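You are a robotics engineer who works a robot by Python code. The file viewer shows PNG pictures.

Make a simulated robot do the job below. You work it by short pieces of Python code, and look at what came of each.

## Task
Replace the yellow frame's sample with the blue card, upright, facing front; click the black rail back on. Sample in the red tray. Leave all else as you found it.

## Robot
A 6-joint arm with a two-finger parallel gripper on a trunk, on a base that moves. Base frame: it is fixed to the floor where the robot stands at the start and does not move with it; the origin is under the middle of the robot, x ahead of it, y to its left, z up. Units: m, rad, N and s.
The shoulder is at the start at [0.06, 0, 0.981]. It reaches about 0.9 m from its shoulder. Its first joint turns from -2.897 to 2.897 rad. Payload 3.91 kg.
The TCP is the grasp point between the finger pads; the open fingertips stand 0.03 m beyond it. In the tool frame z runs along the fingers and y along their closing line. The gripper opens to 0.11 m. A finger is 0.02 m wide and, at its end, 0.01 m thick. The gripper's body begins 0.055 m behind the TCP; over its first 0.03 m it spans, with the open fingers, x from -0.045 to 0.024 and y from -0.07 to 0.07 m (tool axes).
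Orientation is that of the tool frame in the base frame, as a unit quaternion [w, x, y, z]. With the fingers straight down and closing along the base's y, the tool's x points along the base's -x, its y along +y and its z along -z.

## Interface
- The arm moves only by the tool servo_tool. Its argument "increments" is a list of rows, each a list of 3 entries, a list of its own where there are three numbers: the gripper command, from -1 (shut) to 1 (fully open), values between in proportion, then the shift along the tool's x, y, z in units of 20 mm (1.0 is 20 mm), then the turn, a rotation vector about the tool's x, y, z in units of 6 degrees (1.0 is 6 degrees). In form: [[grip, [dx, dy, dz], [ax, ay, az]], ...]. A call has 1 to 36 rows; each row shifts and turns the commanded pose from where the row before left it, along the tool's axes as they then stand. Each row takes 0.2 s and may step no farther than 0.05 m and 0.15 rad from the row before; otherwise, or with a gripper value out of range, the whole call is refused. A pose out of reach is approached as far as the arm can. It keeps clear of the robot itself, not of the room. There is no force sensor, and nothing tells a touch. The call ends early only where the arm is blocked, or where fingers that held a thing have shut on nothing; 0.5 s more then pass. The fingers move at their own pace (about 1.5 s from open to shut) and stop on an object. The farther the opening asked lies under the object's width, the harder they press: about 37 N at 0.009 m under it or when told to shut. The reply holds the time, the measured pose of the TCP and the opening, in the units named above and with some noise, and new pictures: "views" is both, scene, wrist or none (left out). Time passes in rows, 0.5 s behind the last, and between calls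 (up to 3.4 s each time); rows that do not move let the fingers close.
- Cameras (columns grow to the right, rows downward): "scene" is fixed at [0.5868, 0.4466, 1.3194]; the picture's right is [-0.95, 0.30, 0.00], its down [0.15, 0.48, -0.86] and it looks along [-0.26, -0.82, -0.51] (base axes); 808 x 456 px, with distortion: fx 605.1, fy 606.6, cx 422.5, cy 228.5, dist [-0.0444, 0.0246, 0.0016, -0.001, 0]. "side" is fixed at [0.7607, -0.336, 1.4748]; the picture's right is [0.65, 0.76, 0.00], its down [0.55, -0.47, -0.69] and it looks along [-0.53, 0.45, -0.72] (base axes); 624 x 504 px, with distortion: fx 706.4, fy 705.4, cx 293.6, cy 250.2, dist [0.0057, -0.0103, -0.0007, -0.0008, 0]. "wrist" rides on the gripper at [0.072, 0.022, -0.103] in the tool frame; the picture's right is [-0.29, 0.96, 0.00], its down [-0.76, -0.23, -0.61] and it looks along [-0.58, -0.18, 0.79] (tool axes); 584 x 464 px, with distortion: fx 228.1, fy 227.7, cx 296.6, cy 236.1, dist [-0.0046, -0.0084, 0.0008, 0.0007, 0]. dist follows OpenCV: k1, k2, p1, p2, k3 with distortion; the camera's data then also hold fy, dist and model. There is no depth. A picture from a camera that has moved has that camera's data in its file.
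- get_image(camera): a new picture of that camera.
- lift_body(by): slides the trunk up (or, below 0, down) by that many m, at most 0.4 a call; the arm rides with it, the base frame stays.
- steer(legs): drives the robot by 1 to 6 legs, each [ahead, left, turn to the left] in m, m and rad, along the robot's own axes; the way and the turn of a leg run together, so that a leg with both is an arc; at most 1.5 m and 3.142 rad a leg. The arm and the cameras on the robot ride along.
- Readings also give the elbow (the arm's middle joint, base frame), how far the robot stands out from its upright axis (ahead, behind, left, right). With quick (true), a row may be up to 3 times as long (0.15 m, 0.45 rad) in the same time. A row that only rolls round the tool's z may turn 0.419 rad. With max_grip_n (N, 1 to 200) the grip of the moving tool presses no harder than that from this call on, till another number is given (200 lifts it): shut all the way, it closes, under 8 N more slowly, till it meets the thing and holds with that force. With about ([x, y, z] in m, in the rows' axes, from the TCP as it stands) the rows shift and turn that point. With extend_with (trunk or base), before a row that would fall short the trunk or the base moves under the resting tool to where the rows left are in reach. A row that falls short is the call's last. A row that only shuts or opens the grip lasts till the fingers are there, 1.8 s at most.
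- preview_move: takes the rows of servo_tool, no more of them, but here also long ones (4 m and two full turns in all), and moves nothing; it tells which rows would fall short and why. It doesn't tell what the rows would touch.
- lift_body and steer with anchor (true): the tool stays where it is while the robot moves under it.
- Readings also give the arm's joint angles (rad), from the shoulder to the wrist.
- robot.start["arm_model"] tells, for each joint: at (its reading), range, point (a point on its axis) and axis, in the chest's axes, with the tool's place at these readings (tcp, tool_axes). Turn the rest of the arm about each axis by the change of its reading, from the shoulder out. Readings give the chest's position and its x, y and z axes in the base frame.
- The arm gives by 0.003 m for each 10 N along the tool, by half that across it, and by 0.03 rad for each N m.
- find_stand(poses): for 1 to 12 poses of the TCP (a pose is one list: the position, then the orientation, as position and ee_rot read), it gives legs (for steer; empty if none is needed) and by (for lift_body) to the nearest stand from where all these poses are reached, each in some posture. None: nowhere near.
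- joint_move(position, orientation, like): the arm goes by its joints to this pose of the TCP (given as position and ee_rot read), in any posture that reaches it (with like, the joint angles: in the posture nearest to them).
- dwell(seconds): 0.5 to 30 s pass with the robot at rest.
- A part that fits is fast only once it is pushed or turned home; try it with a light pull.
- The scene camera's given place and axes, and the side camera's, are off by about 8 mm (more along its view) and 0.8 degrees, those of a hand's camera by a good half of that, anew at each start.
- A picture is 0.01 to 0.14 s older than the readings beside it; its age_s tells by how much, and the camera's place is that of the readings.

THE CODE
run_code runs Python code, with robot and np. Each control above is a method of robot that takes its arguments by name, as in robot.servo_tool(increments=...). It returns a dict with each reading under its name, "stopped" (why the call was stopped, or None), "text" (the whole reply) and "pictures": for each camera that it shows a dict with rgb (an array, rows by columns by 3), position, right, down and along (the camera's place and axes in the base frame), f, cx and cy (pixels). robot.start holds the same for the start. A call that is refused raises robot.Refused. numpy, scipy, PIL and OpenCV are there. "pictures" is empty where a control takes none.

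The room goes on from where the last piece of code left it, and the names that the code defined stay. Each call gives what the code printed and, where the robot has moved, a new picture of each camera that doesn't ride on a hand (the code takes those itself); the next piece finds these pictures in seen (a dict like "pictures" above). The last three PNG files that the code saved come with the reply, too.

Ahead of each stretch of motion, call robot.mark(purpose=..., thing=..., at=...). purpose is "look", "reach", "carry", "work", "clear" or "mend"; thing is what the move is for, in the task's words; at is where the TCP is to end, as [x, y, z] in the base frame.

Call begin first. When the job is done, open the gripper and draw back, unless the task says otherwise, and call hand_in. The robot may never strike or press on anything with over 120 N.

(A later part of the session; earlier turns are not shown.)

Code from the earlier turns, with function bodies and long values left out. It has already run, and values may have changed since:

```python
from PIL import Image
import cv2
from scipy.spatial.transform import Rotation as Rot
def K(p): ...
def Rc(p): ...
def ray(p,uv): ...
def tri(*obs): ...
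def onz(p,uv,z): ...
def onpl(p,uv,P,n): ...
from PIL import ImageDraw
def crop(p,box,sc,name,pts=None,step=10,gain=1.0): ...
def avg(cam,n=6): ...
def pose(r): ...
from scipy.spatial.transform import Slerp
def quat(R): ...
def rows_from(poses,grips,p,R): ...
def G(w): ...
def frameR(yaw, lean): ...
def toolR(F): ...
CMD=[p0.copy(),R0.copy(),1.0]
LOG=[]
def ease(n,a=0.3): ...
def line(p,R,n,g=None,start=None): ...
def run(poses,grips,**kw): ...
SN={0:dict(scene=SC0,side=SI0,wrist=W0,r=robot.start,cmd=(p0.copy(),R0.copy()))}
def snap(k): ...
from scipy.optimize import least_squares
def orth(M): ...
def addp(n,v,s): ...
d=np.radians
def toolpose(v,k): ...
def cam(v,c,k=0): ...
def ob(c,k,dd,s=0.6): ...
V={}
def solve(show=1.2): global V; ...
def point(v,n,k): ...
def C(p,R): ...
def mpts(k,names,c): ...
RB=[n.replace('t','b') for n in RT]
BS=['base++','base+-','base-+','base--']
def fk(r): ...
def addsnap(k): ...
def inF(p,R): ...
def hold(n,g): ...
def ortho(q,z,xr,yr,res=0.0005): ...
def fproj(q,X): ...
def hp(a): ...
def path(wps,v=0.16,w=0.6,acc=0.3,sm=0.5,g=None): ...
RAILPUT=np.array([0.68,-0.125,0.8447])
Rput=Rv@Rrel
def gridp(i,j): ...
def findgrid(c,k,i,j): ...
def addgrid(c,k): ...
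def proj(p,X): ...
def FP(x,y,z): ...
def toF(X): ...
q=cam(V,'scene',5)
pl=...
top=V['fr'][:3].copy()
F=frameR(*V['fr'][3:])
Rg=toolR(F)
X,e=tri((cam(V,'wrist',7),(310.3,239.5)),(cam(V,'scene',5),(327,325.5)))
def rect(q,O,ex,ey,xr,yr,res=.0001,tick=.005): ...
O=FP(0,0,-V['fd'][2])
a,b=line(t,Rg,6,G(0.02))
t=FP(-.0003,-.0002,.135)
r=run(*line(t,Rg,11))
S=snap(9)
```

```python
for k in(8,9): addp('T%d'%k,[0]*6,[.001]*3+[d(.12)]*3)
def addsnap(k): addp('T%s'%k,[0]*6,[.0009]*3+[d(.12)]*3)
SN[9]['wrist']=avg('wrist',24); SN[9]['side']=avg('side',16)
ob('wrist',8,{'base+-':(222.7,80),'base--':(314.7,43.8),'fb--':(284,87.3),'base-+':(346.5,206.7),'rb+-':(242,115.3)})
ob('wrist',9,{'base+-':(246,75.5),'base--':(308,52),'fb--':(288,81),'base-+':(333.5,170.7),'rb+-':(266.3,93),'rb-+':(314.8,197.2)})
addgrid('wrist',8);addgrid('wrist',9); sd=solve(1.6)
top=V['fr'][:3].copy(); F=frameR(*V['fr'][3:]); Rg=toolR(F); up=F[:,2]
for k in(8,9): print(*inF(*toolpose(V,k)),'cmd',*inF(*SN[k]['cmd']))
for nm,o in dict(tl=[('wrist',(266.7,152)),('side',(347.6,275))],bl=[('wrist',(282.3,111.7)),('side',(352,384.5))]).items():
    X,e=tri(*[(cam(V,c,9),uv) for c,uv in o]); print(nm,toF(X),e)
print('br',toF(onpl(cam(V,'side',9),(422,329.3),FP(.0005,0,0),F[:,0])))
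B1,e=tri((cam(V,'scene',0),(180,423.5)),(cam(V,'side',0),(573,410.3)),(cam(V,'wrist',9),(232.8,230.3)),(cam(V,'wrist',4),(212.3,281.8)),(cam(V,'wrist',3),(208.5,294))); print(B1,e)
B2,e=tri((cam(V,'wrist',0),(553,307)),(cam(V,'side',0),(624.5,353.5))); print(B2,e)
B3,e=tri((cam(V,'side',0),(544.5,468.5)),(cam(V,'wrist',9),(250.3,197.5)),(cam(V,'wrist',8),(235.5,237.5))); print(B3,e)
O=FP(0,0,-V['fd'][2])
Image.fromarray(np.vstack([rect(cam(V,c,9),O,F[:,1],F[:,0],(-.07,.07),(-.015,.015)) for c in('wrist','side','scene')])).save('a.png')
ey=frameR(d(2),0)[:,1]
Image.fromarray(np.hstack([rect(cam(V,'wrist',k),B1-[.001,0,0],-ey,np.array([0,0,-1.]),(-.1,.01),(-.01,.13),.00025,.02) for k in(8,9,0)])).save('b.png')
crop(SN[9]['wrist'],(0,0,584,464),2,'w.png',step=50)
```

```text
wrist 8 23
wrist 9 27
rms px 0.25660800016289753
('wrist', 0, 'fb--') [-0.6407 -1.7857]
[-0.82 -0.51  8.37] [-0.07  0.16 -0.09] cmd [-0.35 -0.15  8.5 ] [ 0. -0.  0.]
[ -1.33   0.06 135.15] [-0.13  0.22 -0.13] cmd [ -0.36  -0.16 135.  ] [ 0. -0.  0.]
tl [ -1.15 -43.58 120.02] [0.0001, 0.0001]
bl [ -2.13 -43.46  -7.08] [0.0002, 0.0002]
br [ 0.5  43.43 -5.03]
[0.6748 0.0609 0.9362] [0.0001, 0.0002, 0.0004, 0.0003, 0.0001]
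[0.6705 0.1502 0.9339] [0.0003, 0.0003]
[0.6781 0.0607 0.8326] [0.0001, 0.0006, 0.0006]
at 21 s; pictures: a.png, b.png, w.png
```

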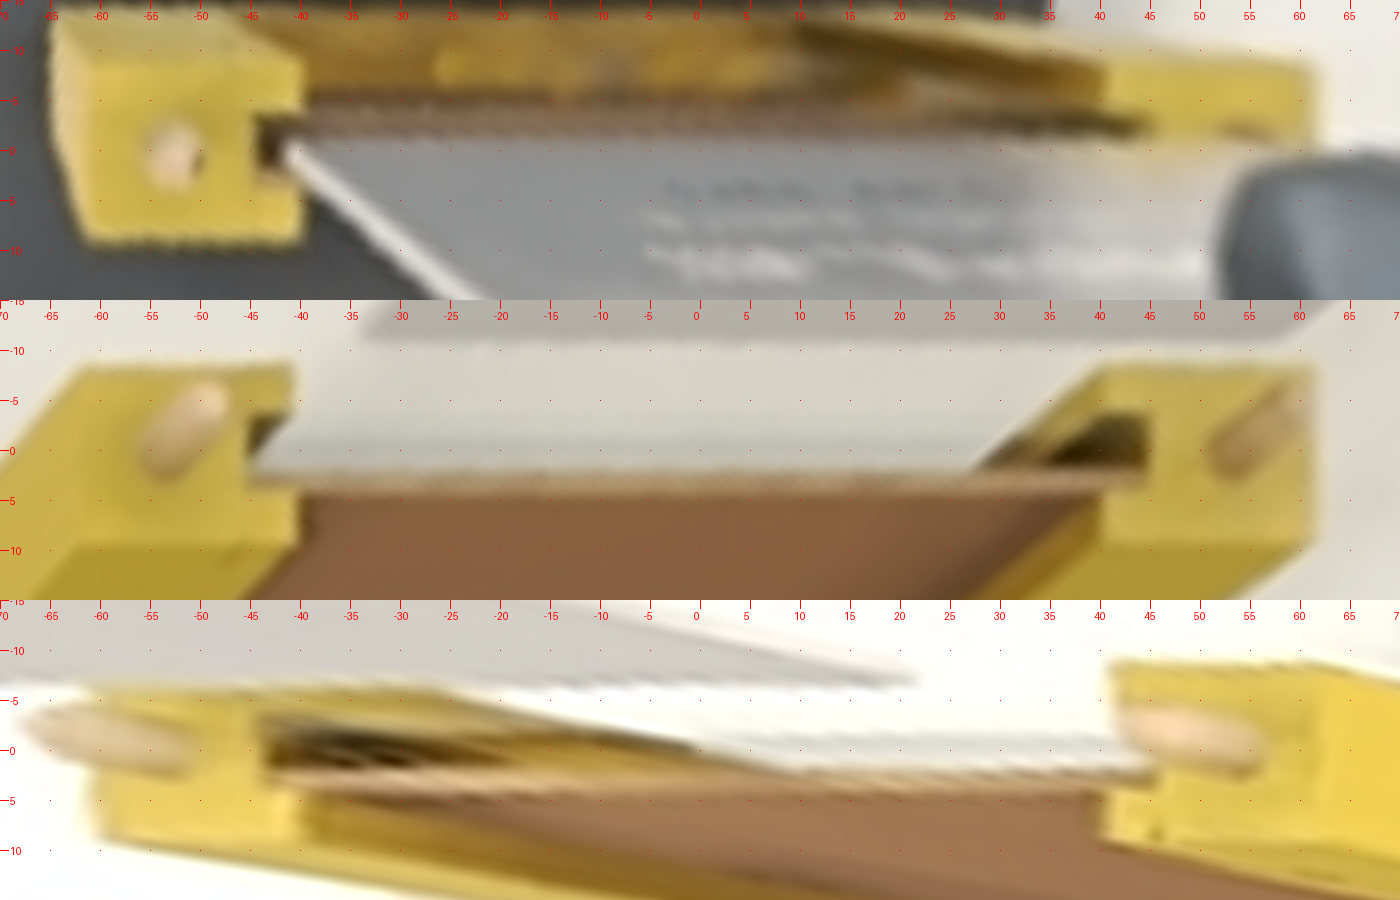

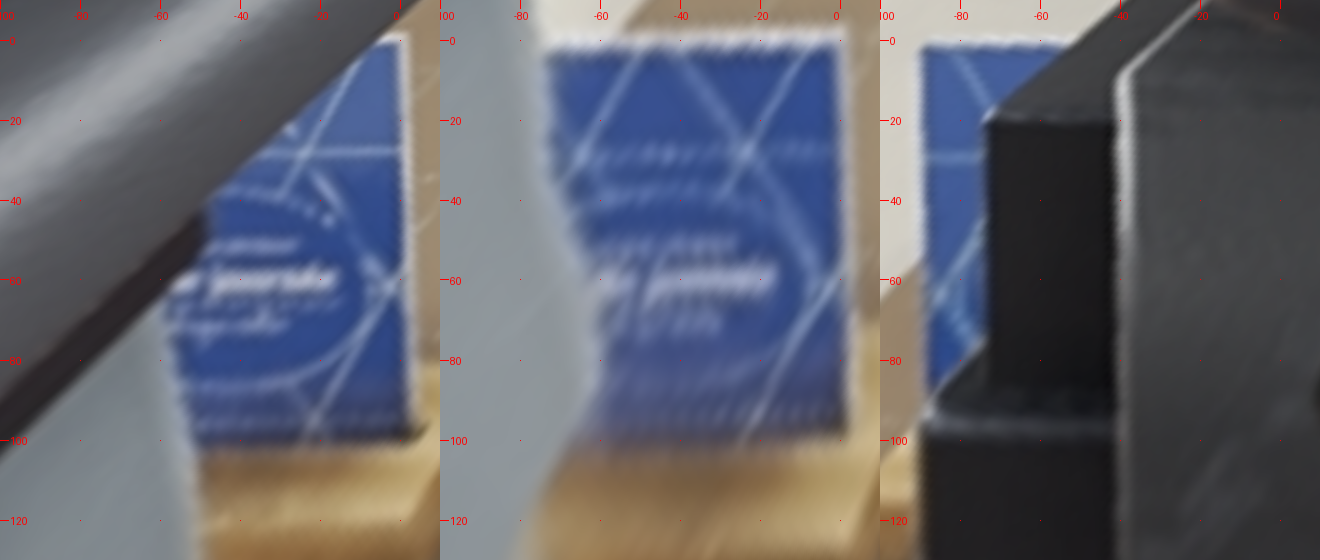

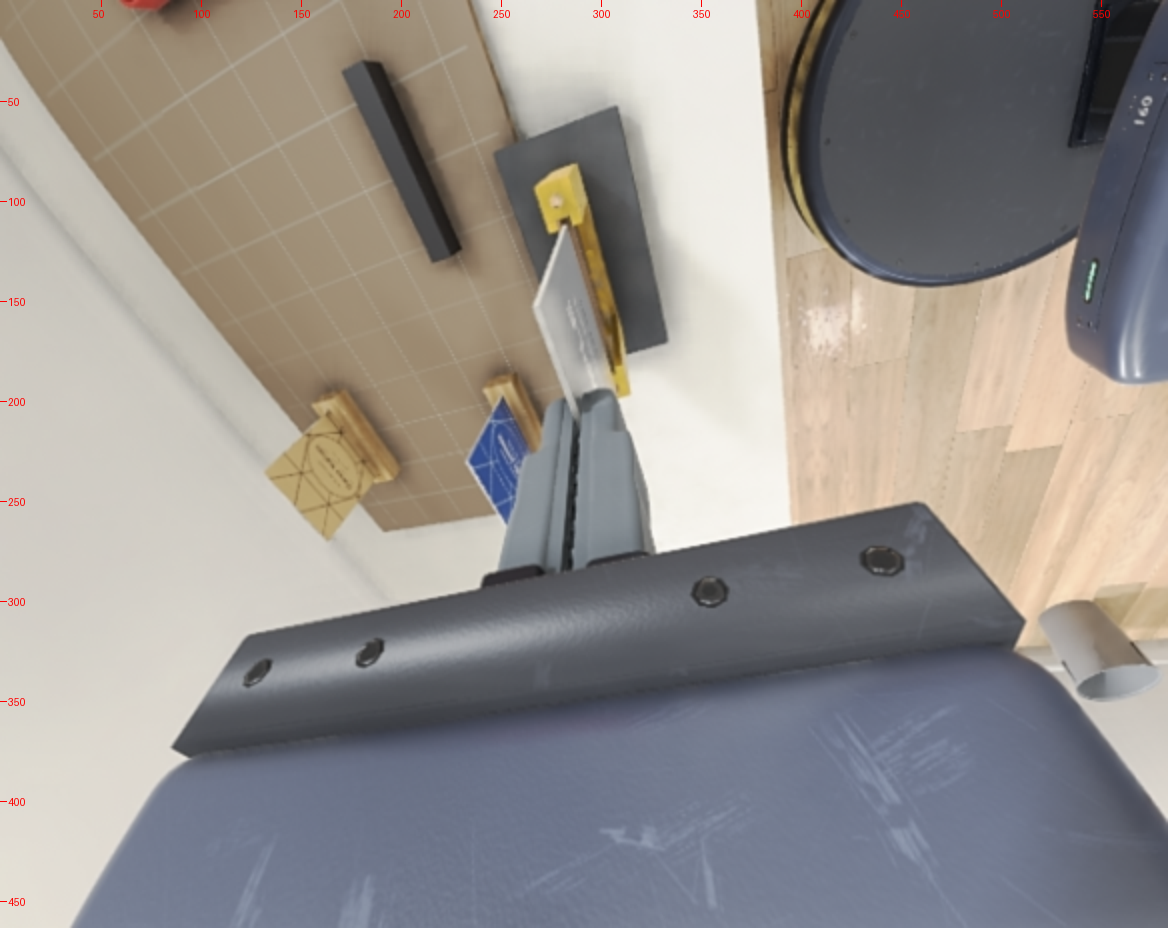

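```python
q=cam(V,'scene',0)
a=onz(q,(160,317),.8095); print('near bottom',a)
print('near rim',onpl(q,(158,302.8),a+[0,.002,0],np.array([0,1.,0])))
for z in(.832,):
    TR=np.array([onz(q,uv,z) for uv in [(97.5,254),(212,232),(221,289.5),(86,317.5)]]); print(TR,TR.mean(0))
print('floor',[onz(q,uv,.812) for uv in[(104,265.5),(211,245.5)]])
tc=TR.mean(0); ex=(TR[0]-TR[1]+TR[3]-TR[2]); tyaw=np.arctan2(ex[1],ex[0]); eyy=TR[3]-TR[0]+TR[2]-TR[1]; print(np.degrees(tyaw),np.degrees(np.arctan2(-eyy[0],eyy[1])),np.linalg.norm(ex)/2)
tyaw=d(3.3)
Rt=toolR(frameR(tyaw,d(62))); ex=frameR(tyaw,0)[:,0]
edge=np.array([tc[0],tc[1],.8145])+ex*.062
TP=edge-Rt[:,2]*.142; print(edge,TP)
Rmid=toolR(frameR(tyaw,d(52)))
pl=path([(FP(0,0,.150),Rg,.07),(TP+[-.01,.03,.10],Rmid),(TP+[0,0,.02],Rt),(TP,Rt,.04)],v=.2,w=.5)
for (p,R),g in zip(*pl): print(p,p+R[:,2]*.142,toF(p+R@[-.044,0,.142]))
print(robot.preview_move(increments=rows_from(*pl,CMD[0],CMD[1]))['text'])
```

```text
near bottom [ 0.7342 -0.2713  0.8095]
near rim [ 0.7314 -0.2693  0.834 ]
[[ 0.8274 -0.4308  0.832 ]
 [ 0.6599 -0.4435  0.832 ]
 [ 0.6506 -0.2772  0.832 ]
 [ 0.82   -0.2682  0.832 ]] [ 0.7395 -0.3549  0.832 ]
floor [array([ 0.823 , -0.4281,  0.812 ]), array([ 0.6651, -0.4364,  0.812 ])]
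3.685854041365524 2.927141033639708 0.16877716349355204
[ 0.8014 -0.3514  0.8145] [ 0.6762 -0.3586  0.8812]
[ 0.5249 -0.0367  1.1054] [ 0.5438 -0.0362  0.9647] [-0.29 43.87 -4.4 ]
[ 0.5266 -0.0414  1.1087] [ 0.5472 -0.0407  0.9682] [ 3.42 39.21 -1.32]
[ 0.5339 -0.0576  1.1064] [ 0.5606 -0.0566  0.9669] [15.96 22.95 -4.3 ]
[ 0.5472 -0.0851  1.0951] [ 0.584  -0.0837  0.9579] [ 37.06  -4.78 -16.18]
[ 0.5626 -0.1165  1.0804] [ 0.6105 -0.1144  0.9468] [ 60.87 -36.28 -30.58]
[ 0.5779 -0.1478  1.0657] [ 0.6368 -0.1451  0.9366] [ 84.48 -67.76 -44.04]
[ 0.5932 -0.1792  1.0511] [ 0.6626 -0.1758  0.9272] [107.8  -99.22 -56.58]
[ 0.6085 -0.2105  1.0364] [ 0.688  -0.2065  0.9188] [ 130.75 -130.65  -68.21]
[ 0.6238 -0.2419  1.0217] [ 0.7127 -0.2372  0.9111] [ 153.27 -162.07  -78.97]
[ 0.6392 -0.2732  1.0071] [ 0.7369 -0.2679  0.9042] [ 175.28 -193.46  -88.91]
[ 0.6538 -0.3034  0.9911] [ 0.7597 -0.2975  0.8967] [ 195.84 -223.67  -99.31]
[ 0.6647 -0.3275  0.9681] [ 0.7779 -0.321   0.8826] [ 211.2  -247.71 -115.61]
[ 0.6715 -0.3446  0.9381] [ 0.7909 -0.3377  0.8615] [ 220.8  -264.79 -138.14]
[ 0.6746 -0.3539  0.9113] [ 0.7979 -0.3468  0.8412] [ 224.8  -274.03 -159.16]
[ 0.6761 -0.3582  0.8947] [ 0.8011 -0.351   0.8277] [ 226.03 -278.36 -172.97]
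[ 0.6762 -0.3586  0.8869] [ 0.8014 -0.3514  0.8203] [ 225.29 -278.74 -180.38]
[ 0.6762 -0.3586  0.8827] [ 0.8014 -0.3514  0.816 ] [ 224.72 -278.74 -184.63]
[ 0.6762 -0.3586  0.8812] [ 0.8014 -0.3514  0.8145] [ 224.52 -278.74 -186.11]
would fall short: row 13, 14, 15, 17 (row 13: joint 6 at its end (1 is at the shoulder); short by 0.019 m and 0.052 rad; another posture of the arm reaches the last pose; with extend_with the robot looks for a place from which the rows are in reach)
at 21 s; pictures: scene, side
```

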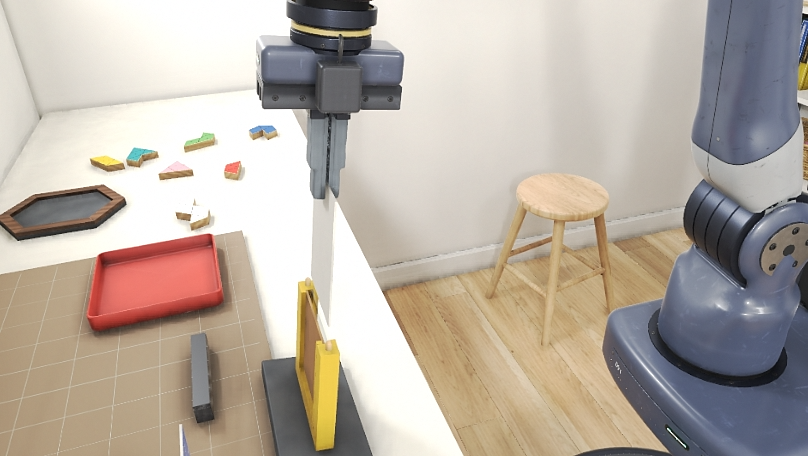

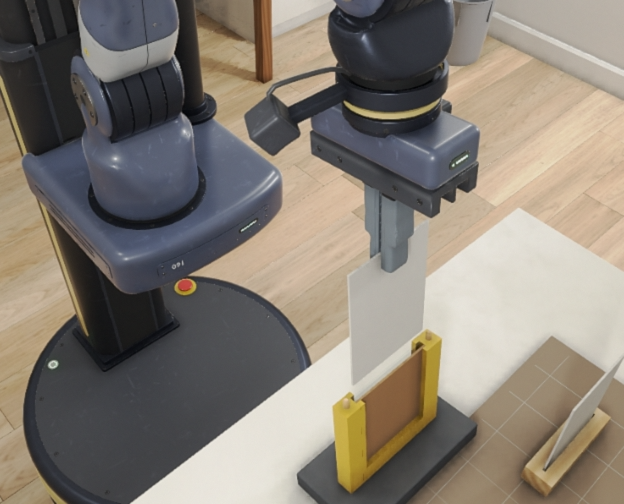

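```python
ACT=[0,1,3,4,5,6]
def ik(p,R,q0):
    r=dict(LOG[-1]); q=np.array(q0,float)
    def f(x):
        q[ACT]=x; r['joint angles']=q; pp,RR=fk(r); return np.r_[(pp-p)*5,Rot.from_matrix(RR@R.T).as_rotvec()]
    so=least_squares(f,q[ACT].copy()); q[ACT]=so.x; return q.copy(),so.cost
def iktraj(poses):
    q=LOG[-1]['joint angles']; out=[]
    for p,R in poses:
        q,c=ik(p,R,q); out.append(np.r_[q[ACT],c])
    return np.array(out)
def trayplan(yaw,th,off=.062):
    Rt=toolR(frameR(d(yaw),d(90-th))); ex=frameR(d(yaw),0)[:,0]
    edge=np.array([tc[0],tc[1],.8145])+ex*off; TP=edge-Rt[:,2]*.142
    Rmid=Slerp([0,1],Rot.from_matrix([Rg,Rt]))(.85).as_matrix()
    return path([(FP(0,0,.155),Rg,.08),(TP+[-.01,.03,.11],Rmid),(TP+[0,0,.02],Rt),(TP,Rt,.04)],v=.2,w=.5),TP,Rt
for yaw,th in[(3.3,28),(3.3,33),(3.3,36),(3.3,40),(-10,33),(15,30),(-86.7,28)]:
    pl,TP,Rt=trayplan(yaw,th); Q=iktraj(pl[0]); print(yaw,th,len(Q),Q[-1],'min j6',Q[:,5].min(),'maxstep',abs(np.diff(Q,axis=0)).max())
```

```text
3.3 28 18 [ 0.7035  1.063   1.075   1.4854  0.6578 -3.4541  0.    ] min j6 -3.4540675207885947 maxstep 0.2044837820146408
3.3 33 18 [ 0.6854  1.0455  1.0167  1.2502  0.641  -3.2125  0.    ] min j6 -3.212485295548024 maxstep 0.17579709522549347
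3.3 36 18 [ 0.6736  1.0412  0.9731  1.1043  0.6498 -3.0626  0.    ] min j6 -3.0626431347711716 maxstep 0.15425310574263928
3.3 40 18 [ 0.657   1.0433  0.9045  0.9176  0.6847 -2.8708  0.    ] min j6 -2.870789282408819 maxstep 0.12539200883934765
-10 33 18 [ 0.6075  0.9764  1.1594  1.4237  0.3639 -3.2308  0.    ] min j6 -3.2307532885652894 maxstep 0.25004844918039737
15 30 18 [ 0.7485  1.1504  0.8526  1.2292  0.8926 -3.2984  0.    ] min j6 -3.2984143871685965 maxstep 0.1536695874382188
-86.7 28 24 [ 0.1656  1.3836  0.3979 -1.1185  1.2772  0.087   0.    ] min j6 -1.6871802503402713 maxstep 0.11829036942310844
at 21 s; pictures: none, as the robot has not moved
```

```python
pl,TP,Rt=trayplan(3.3,39)
Rmid=Slerp([0,1],Rot.from_matrix([Rg,Rt]))(.85).as_matrix()
pl=path([(FP(0,0,.160),Rg,.08),(TP+[-.01,.03,.11],Rmid),(TP+[0,0,.02],Rt),(TP,Rt,.04)],v=.2,w=.5)
for (p,R),g in list(zip(*pl))[:6]: print(p,toF(p+R@[-.044,0,.142]))
pv=robot.preview_move(increments=rows_from(*pl,CMD[0],CMD[1]))['text']; print(pv)
if pv.startswith('every'):
    robot.mark(purpose='carry',thing='sample',at=TP.tolist())
    r=run(*pl); print(r['joint angles'])
    S=snap(10); addsnap(10)
    crop(S['wrist'],(0,0,584,464),2,'w.png',proj(cam(V,'wrist',10),TR),step=50)
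    crop(S['scene'],(70,160,290,345),5,'b.png')
```

```text
[ 0.5248 -0.0367  1.106 ] [-0.31 43.87 -3.79]
[ 0.5244 -0.038   1.1141] [ 0.76 42.67  4.32]
[ 0.5298 -0.0498  1.1185] [10.01 30.78  8.05]
[ 0.5427 -0.0741  1.1129] [28.85  6.2   1.39]
[ 0.5604 -0.1067  1.1003] [ 53.83 -26.59 -12.12]
[ 0.5783 -0.1393  1.0875] [ 78.81 -59.52 -25.05]
every row is in reach
t 25.1 stopped None pos [ 0.691  -0.358   0.9046] err mm [-0.1939 -0.2861  0.7365] rot err deg [-0.1227  0.0767 -0.0371] open 0.0009
[0.661, 1.038, 0.0, 0.929, 0.962, 0.67, -2.918]
at 25 s; pictures: scene, side, w.png, b.png
```

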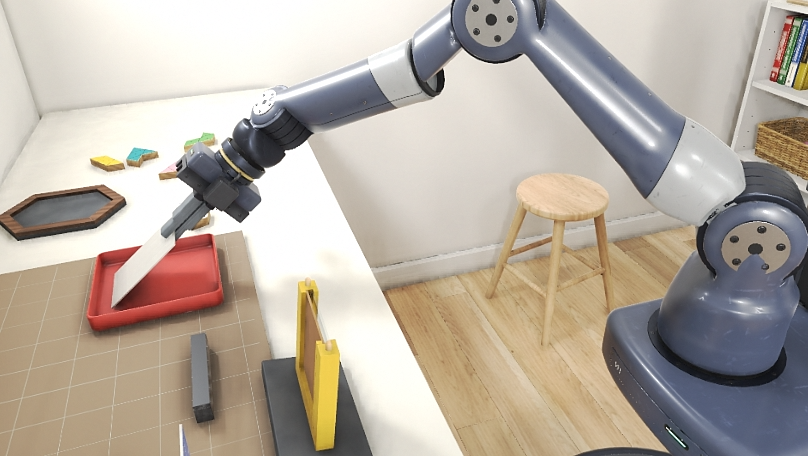

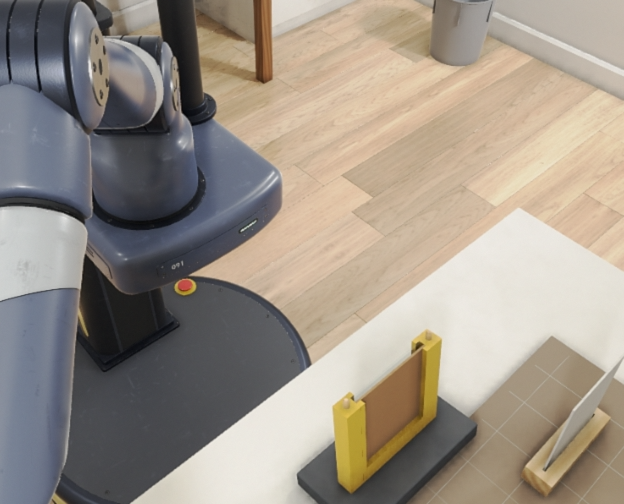

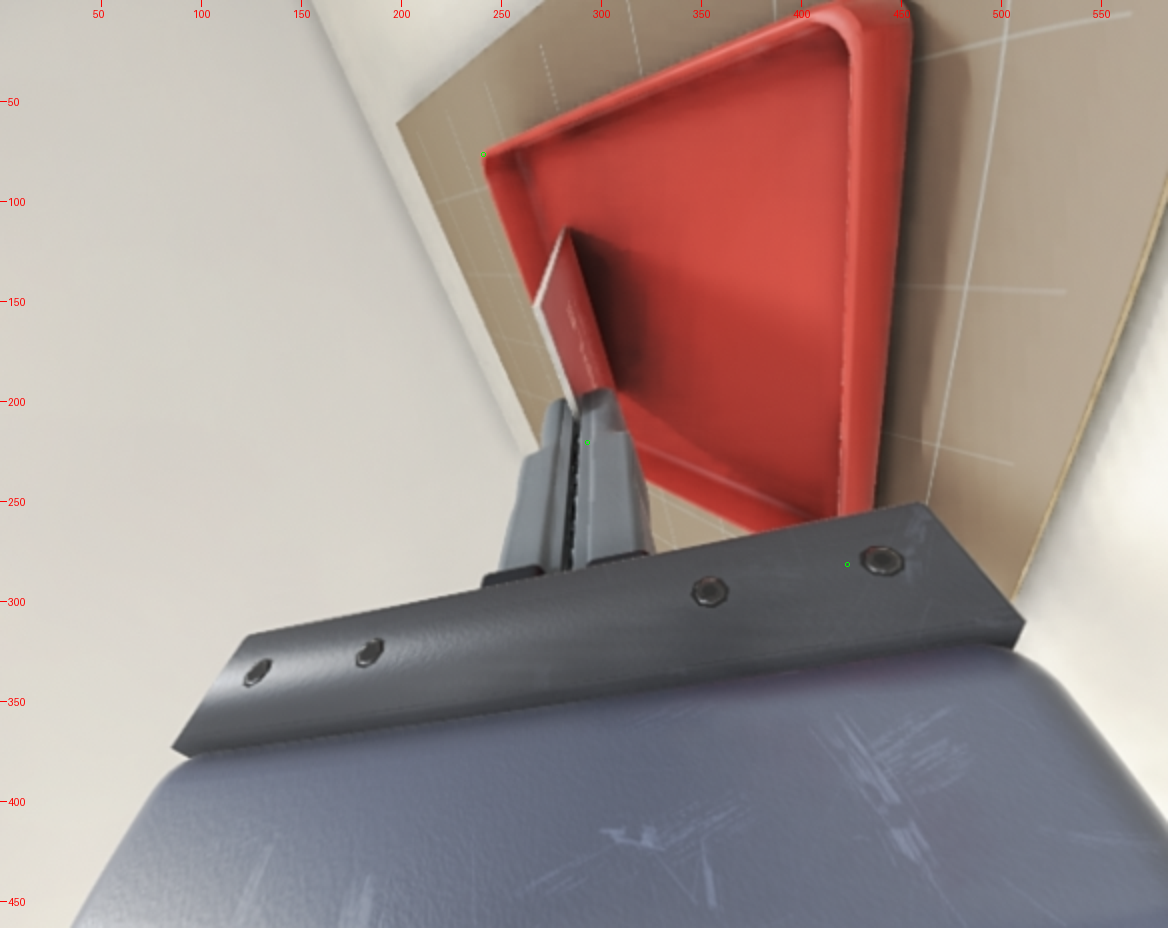

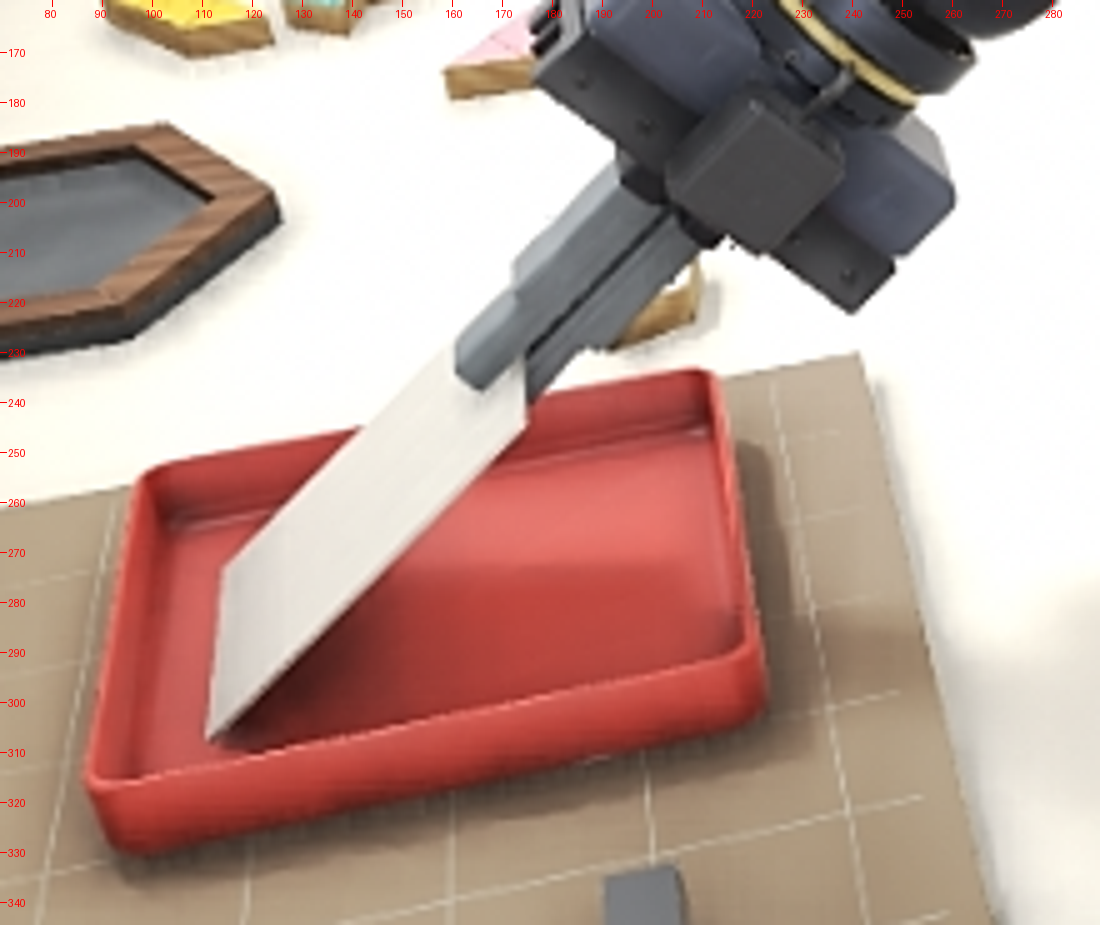

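```python
t=TP-Rt[:,2]*.04
robot.mark(purpose='clear',thing='sample',at=t.tolist())
a,b=hold(1,G(.095)); a2,b2=line(t,Rt,6,G(.095))
r=run(a+a2,b+b2); print(r['joint angles'])
S=snap(11); addsnap(11)
crop(S['wrist'],(0,0,584,464),2,'w.png',step=50)
crop(S['scene'],(70,160,290,345),5,'b.png')
```

```text
t 28.1 stopped None pos [ 0.6597 -0.3604  0.9311] err mm [-0.4596 -0.8967  2.0637] rot err deg [-0.127   0.223  -0.0351] open 0.0955
[0.696, 0.941, 0.0, 1.033, 0.974, 0.695, -2.951]
at 28 s; pictures: scene, side, w.png, b.png
```

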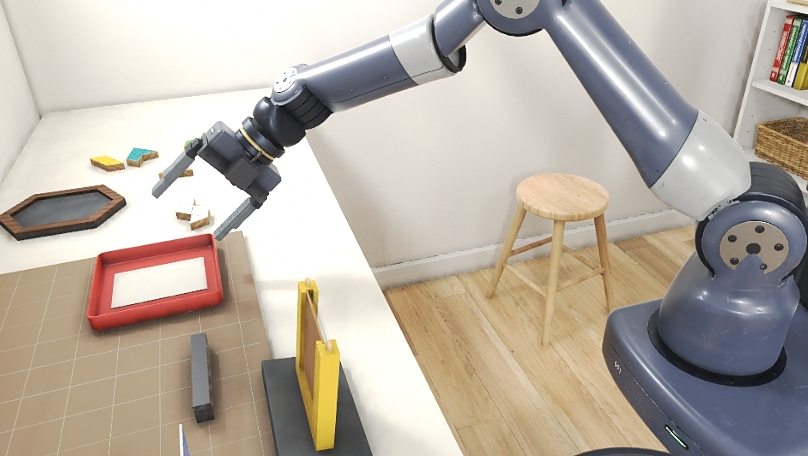

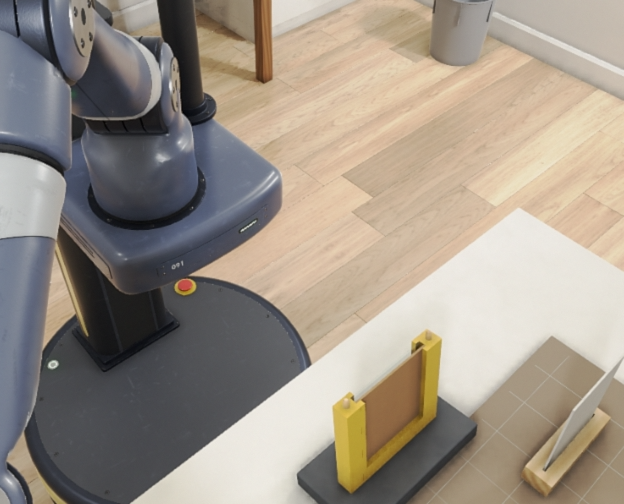

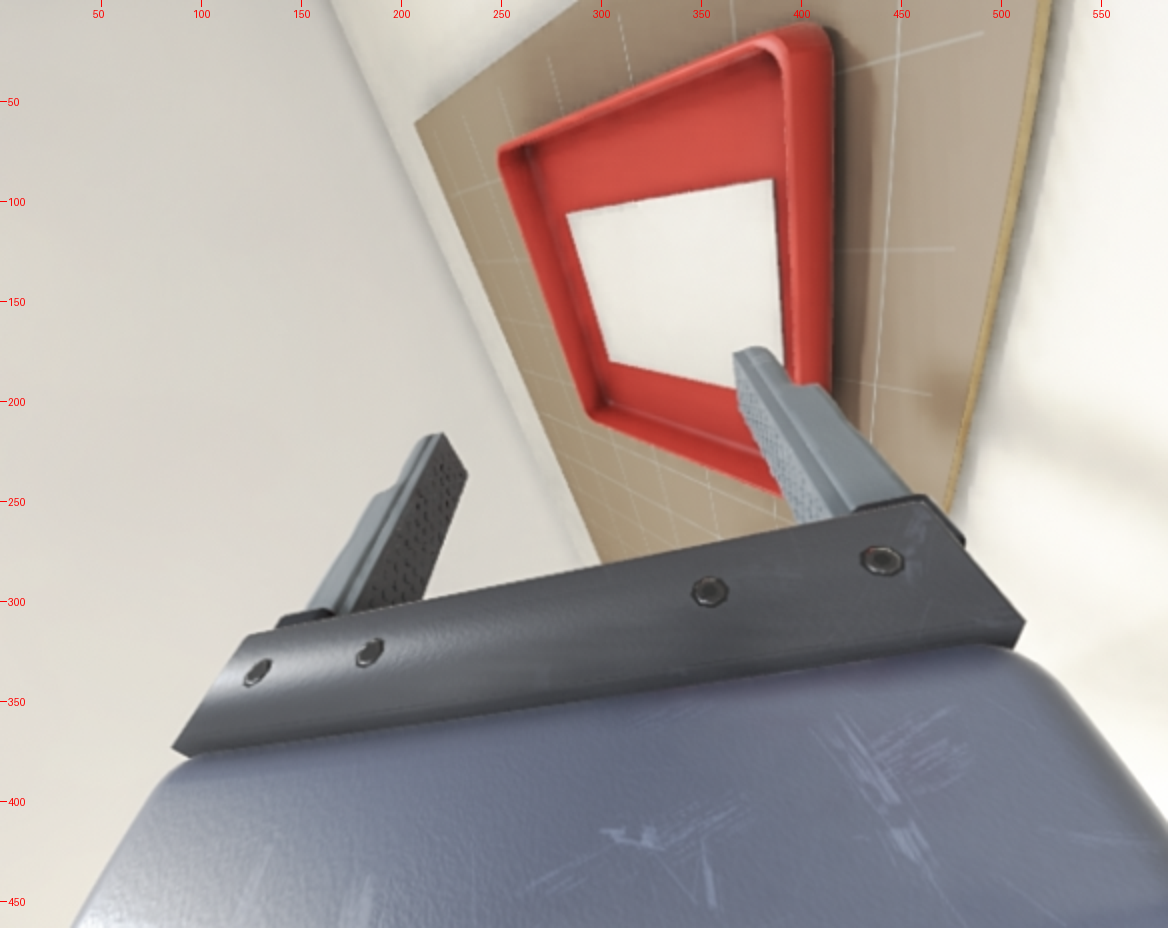

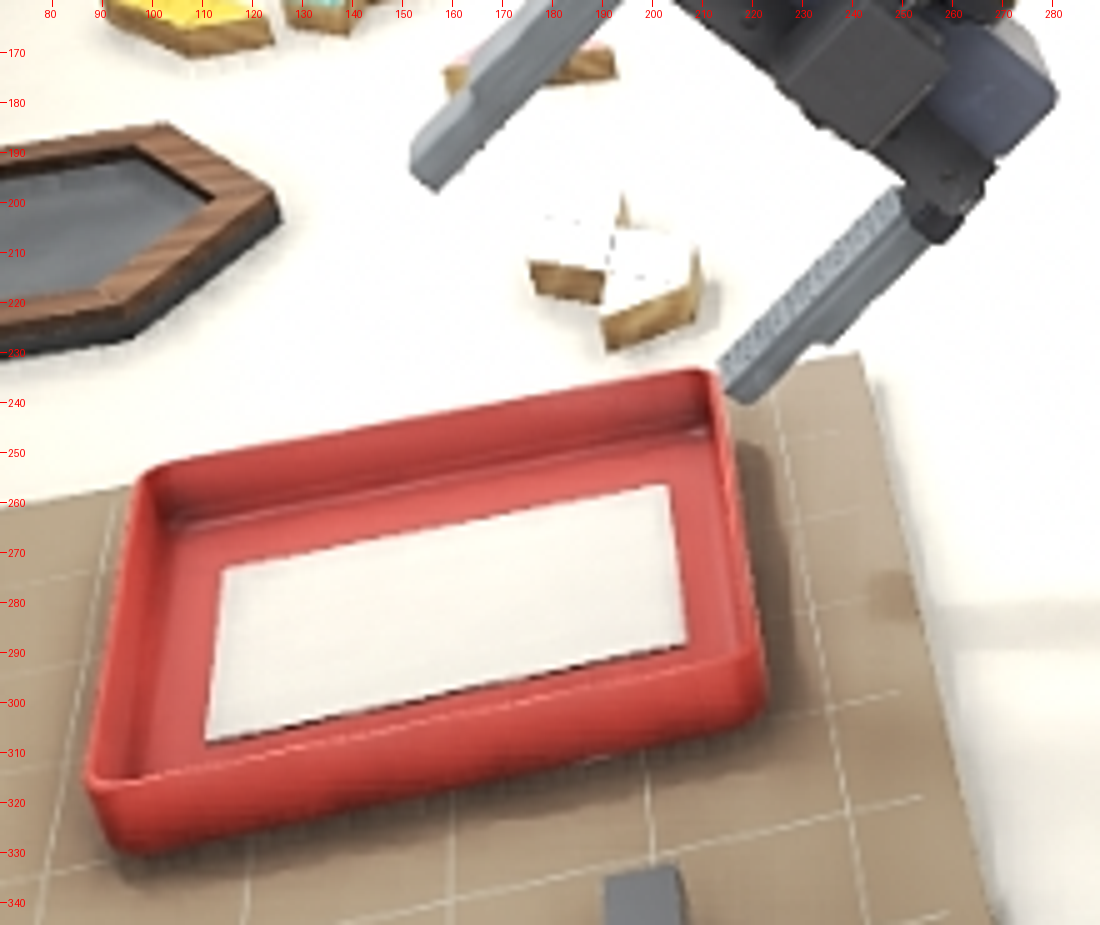

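```python
FB_=frameR(d(2.8),d(1.5)); Rb=toolR(FB_); btop=np.array([.6727,.1048,.936])
t=btop+FB_[:,2]*.048
pl=path([(np.array([.672,-.08,1.01]),Rb),(btop+FB_[:,2]*.068,Rb),(t,Rb,.07)],v=.22,w=.55,g=G(.026))
Q=iktraj(pl[0]); print(len(Q),Q[-1],Q[:,5].min(),abs(np.diff(Q,axis=0)).max())
pv=robot.preview_move(increments=rows_from(*pl,CMD[0],CMD[1]))['text']; print(pv)
if pv.startswith('every'):
    robot.mark(purpose='reach',thing='blue card',at=t.tolist())
    r=run(*pl); print(r['joint angles'])
    S=snap(12); addsnap(12)
    crop(S['wrist'],(0,0,584,464),2,'w.png',step=50)
    crop(S['wrist'],(240,80,340,260),7,'a.png')
    crop(S['side'],(500,330,624,504),6,'b.png')
```

```text
16 [-0.1723  0.9508  0.6116 -0.0041  1.5528 -1.4474  0.    ] -2.9126536916690795 0.2223512537466692
every row is in reach
t 32.5 stopped None pos [0.6706 0.1035 0.9845] err mm [-0.845  -1.2386  0.5164] rot err deg [-0.1132 -0.2057  0.0362] open 0.0259
[-0.169, 0.939, 0.0, 0.627, -0.005, 1.545, -1.45]
at 33 s; pictures: scene, side, w.png, a.png, b.png
```

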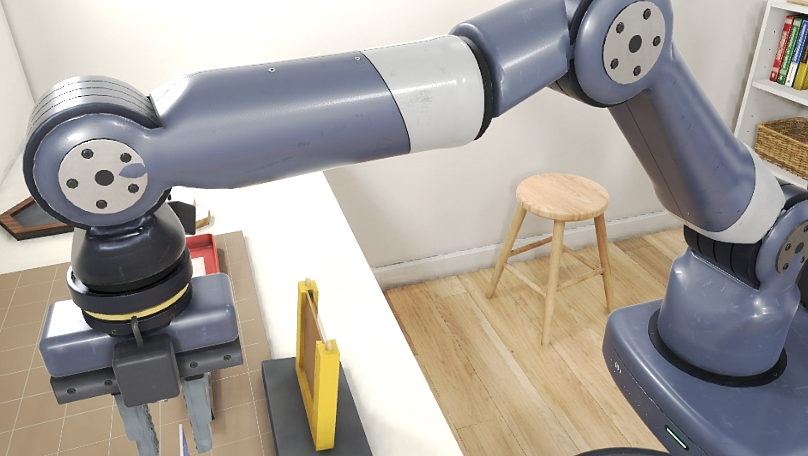

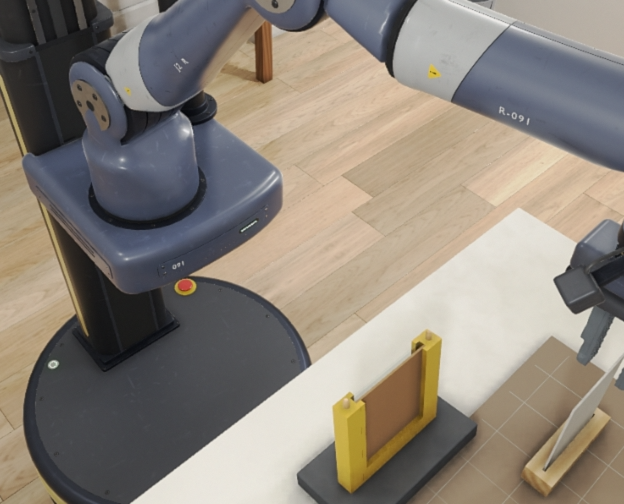

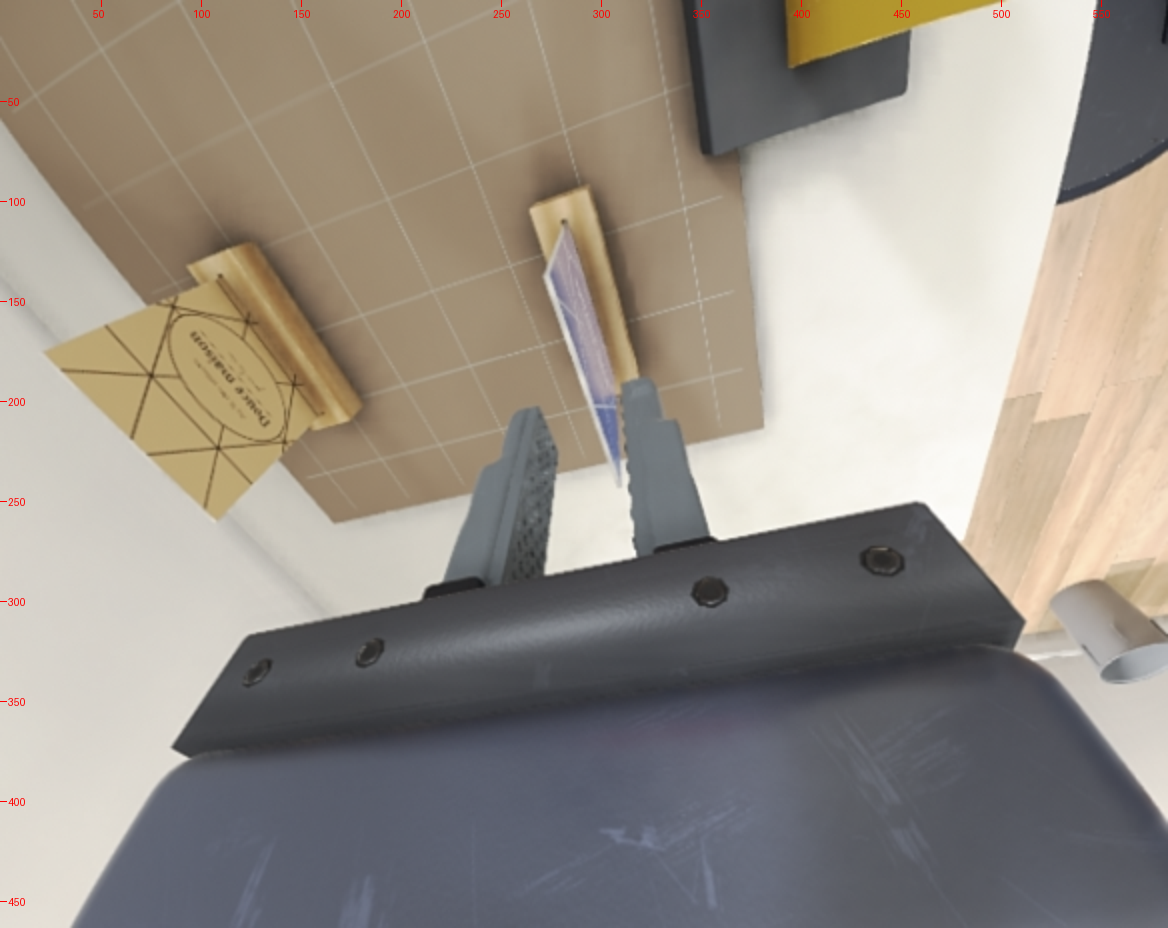

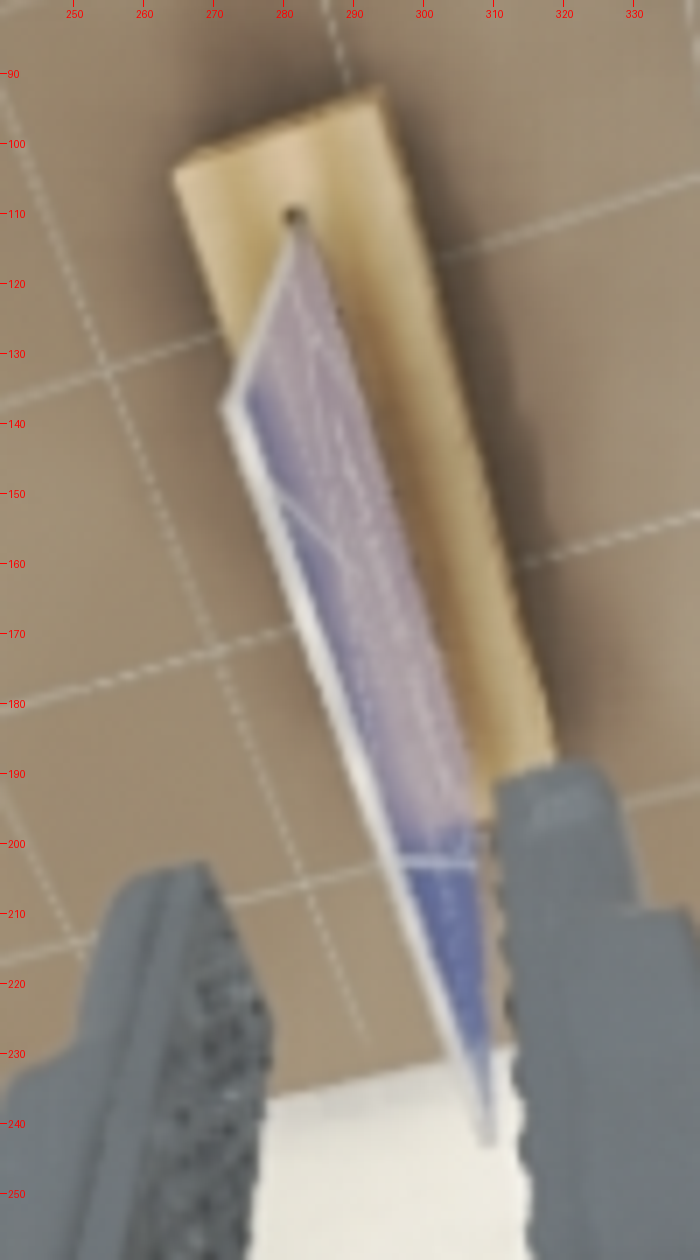

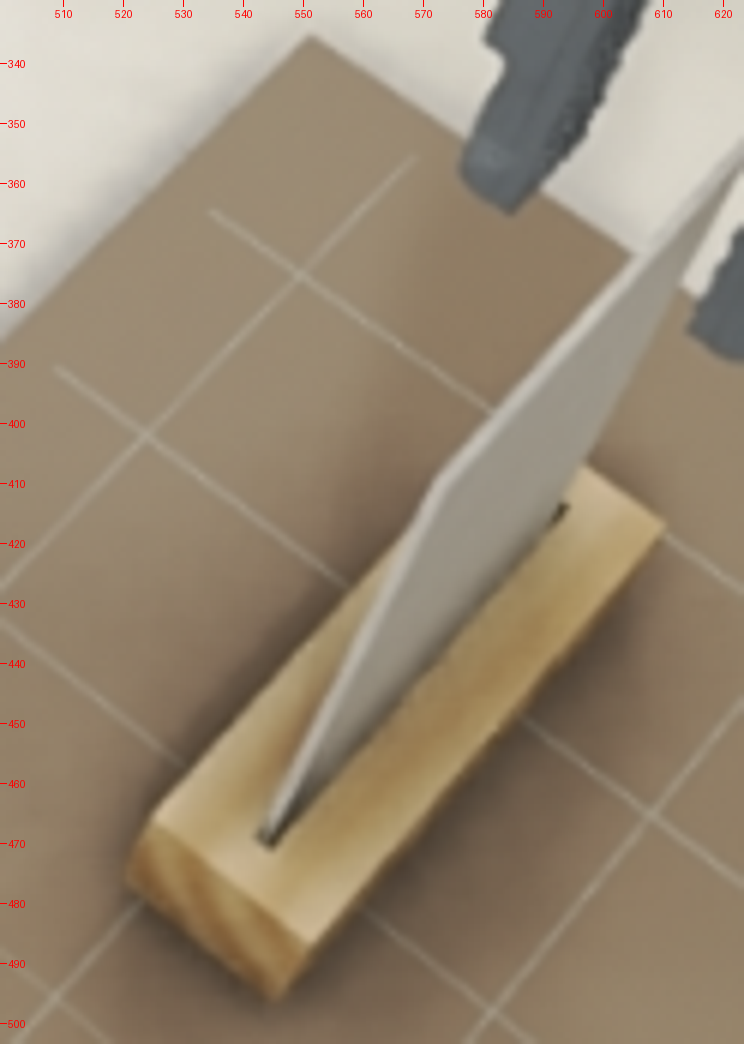

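```python
addp('B1',B1,[1]*3);addp('B2',B2,[1]*3);addp('B3',B3,[1]*3)
ob('scene',0,{'B1':(180,423.5)}); ob('side',0,{'B1':(573,410.3),'B3':(544.5,468.5)}); ob('wrist',9,{'B1':(232.8,230.3),'B3':(250.3,197.5)}); ob('wrist',4,{'B1':(212.3,281.8)}); ob('wrist',3,{'B1':(208.5,294)})
ob('wrist',0,{'B2':(553,307)}); ob('wrist',12,{'B1':(272.5,137),'B2':(309,243.3),'B3':(282,112),'matc':(381.3,213.5),'base-+':(452.7,45.5),'fb++':(393.5,33.7)})
addgrid('wrist',12); sd=solve(1.6)
for n in('B1','B2','B3','T12','fr','fd'): print(n,V[n],sd[n])
top=V['fr'][:3].copy(); F=frameR(*V['fr'][3:]); Rg=toolR(F); up=F[:,2]
p,R=toolpose(V,12); print('act-cmd',(p-CMD[0])*1e3,np.degrees(Rot.from_matrix(R@CMD[1].T).as_rotvec()))
for n in('B1','B2','B3'): print(n,R.T@(V[n]-p)*1e3)
e=V['B2']-V['B1']; print(np.degrees(np.arctan2(-e[0],e[1])),np.linalg.norm(e))
for k in (1,2,3,4,5,7,8,9,12):
    p,R=toolpose(V,k); c=SN[k]['cmd']; print(k,np.round((p-c[0])*1e3,2),np.round(np.degrees(Rot.from_matrix(R@c[1].T).as_rotvec()),2))
ey=frameR(d(2.8),0)[:,1]
Image.fromarray(np.hstack([rect(cam(V,'wrist',k),V['B1']-[.001,0,0],-ey,-frameR(d(2.8),d(1.8))[:,2],(-.095,.005),(-.01,.13),.0002,.02) for k in(8,12)])).save('b.png')
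```

```text
wrist 12 15
rms px 0.252723671826535
('wrist', 0, 'fb--') [-0.6441 -1.7752]
B1 [0.6748 0.0607 0.9362] [0.0005 0.0005 0.0009]
B2 [0.6707 0.1506 0.934 ] [0.0008 0.0012 0.0014]
B3 [0.6782 0.0616 0.8315] [0.0006 0.0007 0.0016]
T12 [-0.0002 -0.      0.0002  0.0002  0.0002  0.001 ] [0.0005 0.0005 0.0004 0.0016 0.0015 0.0011]
fr [ 0.5435 -0.036   0.969   0.0292  0.1335] [0.0003 0.0003 0.0008 0.0019 0.0016]
fd [0.0176 0.1231 0.0246] [0.0002 0.0003 0.0004]
act-cmd [-1.0113 -1.2542  0.7614] [-0.099  -0.1944  0.0938]
B1 [42.8835 -0.7745 48.698 ]
B2 [-47.135   -1.131   50.7088]
B3 [ 41.9348  -1.0863 153.4219]
2.629030102546745 0.09004163404746737
1 [ 0.07 -0.17 -0.57] [-0.09  0.28 -0.13]
2 [-0.65  0.53 -0.31] [-0.17  0.04 -0.1 ]
3 [-0.18 -0.12  0.2 ] [-0.17  0.06 -0.09]
4 [-0.94  0.1  -0.26] [-0.22  0.07 -0.1 ]
5 [-1.49 -0.35  0.22] [0.03 0.01 0.02]
7 [-0.08  0.48  0.2 ] [-0.06  0.13 -0.1 ]
8 [-0.42 -0.37 -0.19] [-0.07  0.17 -0.11]
9 [-0.92  0.17  0.  ] [-0.12  0.23 -0.16]
12 [-1.01 -1.25  0.76] [-0.1  -0.19  0.09]
at 33 s; pictures: b.png
```

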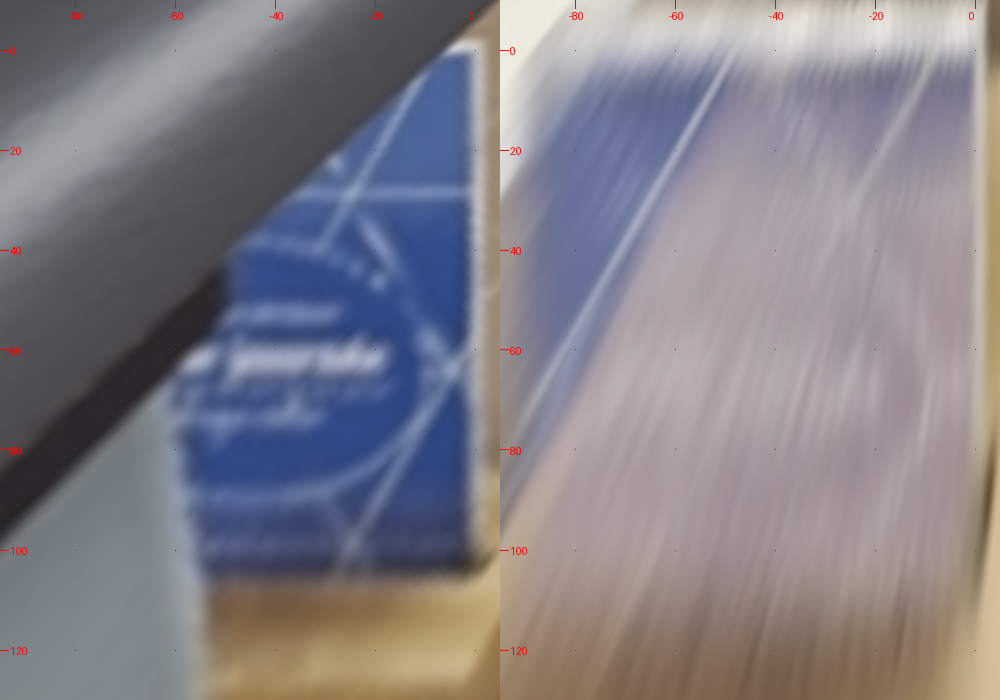

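```python
FB_=frameR(d(2.7),d(1.2)); Rb=toolR(FB_); btop=np.array([.6728+.0018,.1051+.0008,.936-.0005])
t=btop+FB_[:,2]*.016
robot.mark(purpose='reach',thing='blue card',at=t.tolist())
a,b=line(t,Rb,6,G(0.02)); a.append(a[-1]); b.append(-1)
r=run(a,b)
S=snap(13); addsnap(13)
if 0.0003<r['opening']<.004:
    t=t+FB_[:,2]*.036
    robot.mark(purpose='carry',thing='blue card',at=t.tolist())
    r=run(*line(t,Rb,6))
    S=snap(14); addsnap(14)
crop(SN[13]['wrist'],(240,80,340,260),6,'a.png'); crop(S['wrist'],(240,80,340,260),6,'b.png'); crop(SN[9]['wrist'],(240,80,340,260),6,'c.png')
Image.fromarray(np.hstack([np.array(Image.open(n)) for n in('a.png','b.png','c.png')])).save('d.png')
import os
for n in('a.png','b.png','c.png'): os.remove(n)
crop(S['side'],(500,330,624,504),5,'e.png')
```

```text
t 34.8 stopped None pos [0.6745 0.1046 0.9532] err mm [ 0.2347 -1.2842  1.7035] rot err deg [-0.0389  0.3881  0.1376] open 0.0008
t 36.3 stopped None pos [0.6726 0.1051 0.989 ] err mm [-0.9122 -0.7487  1.5114] rot err deg [-0.035   0.226   0.1376] open 0.0008
at 36 s; pictures: scene, side, d.png, e.png
```

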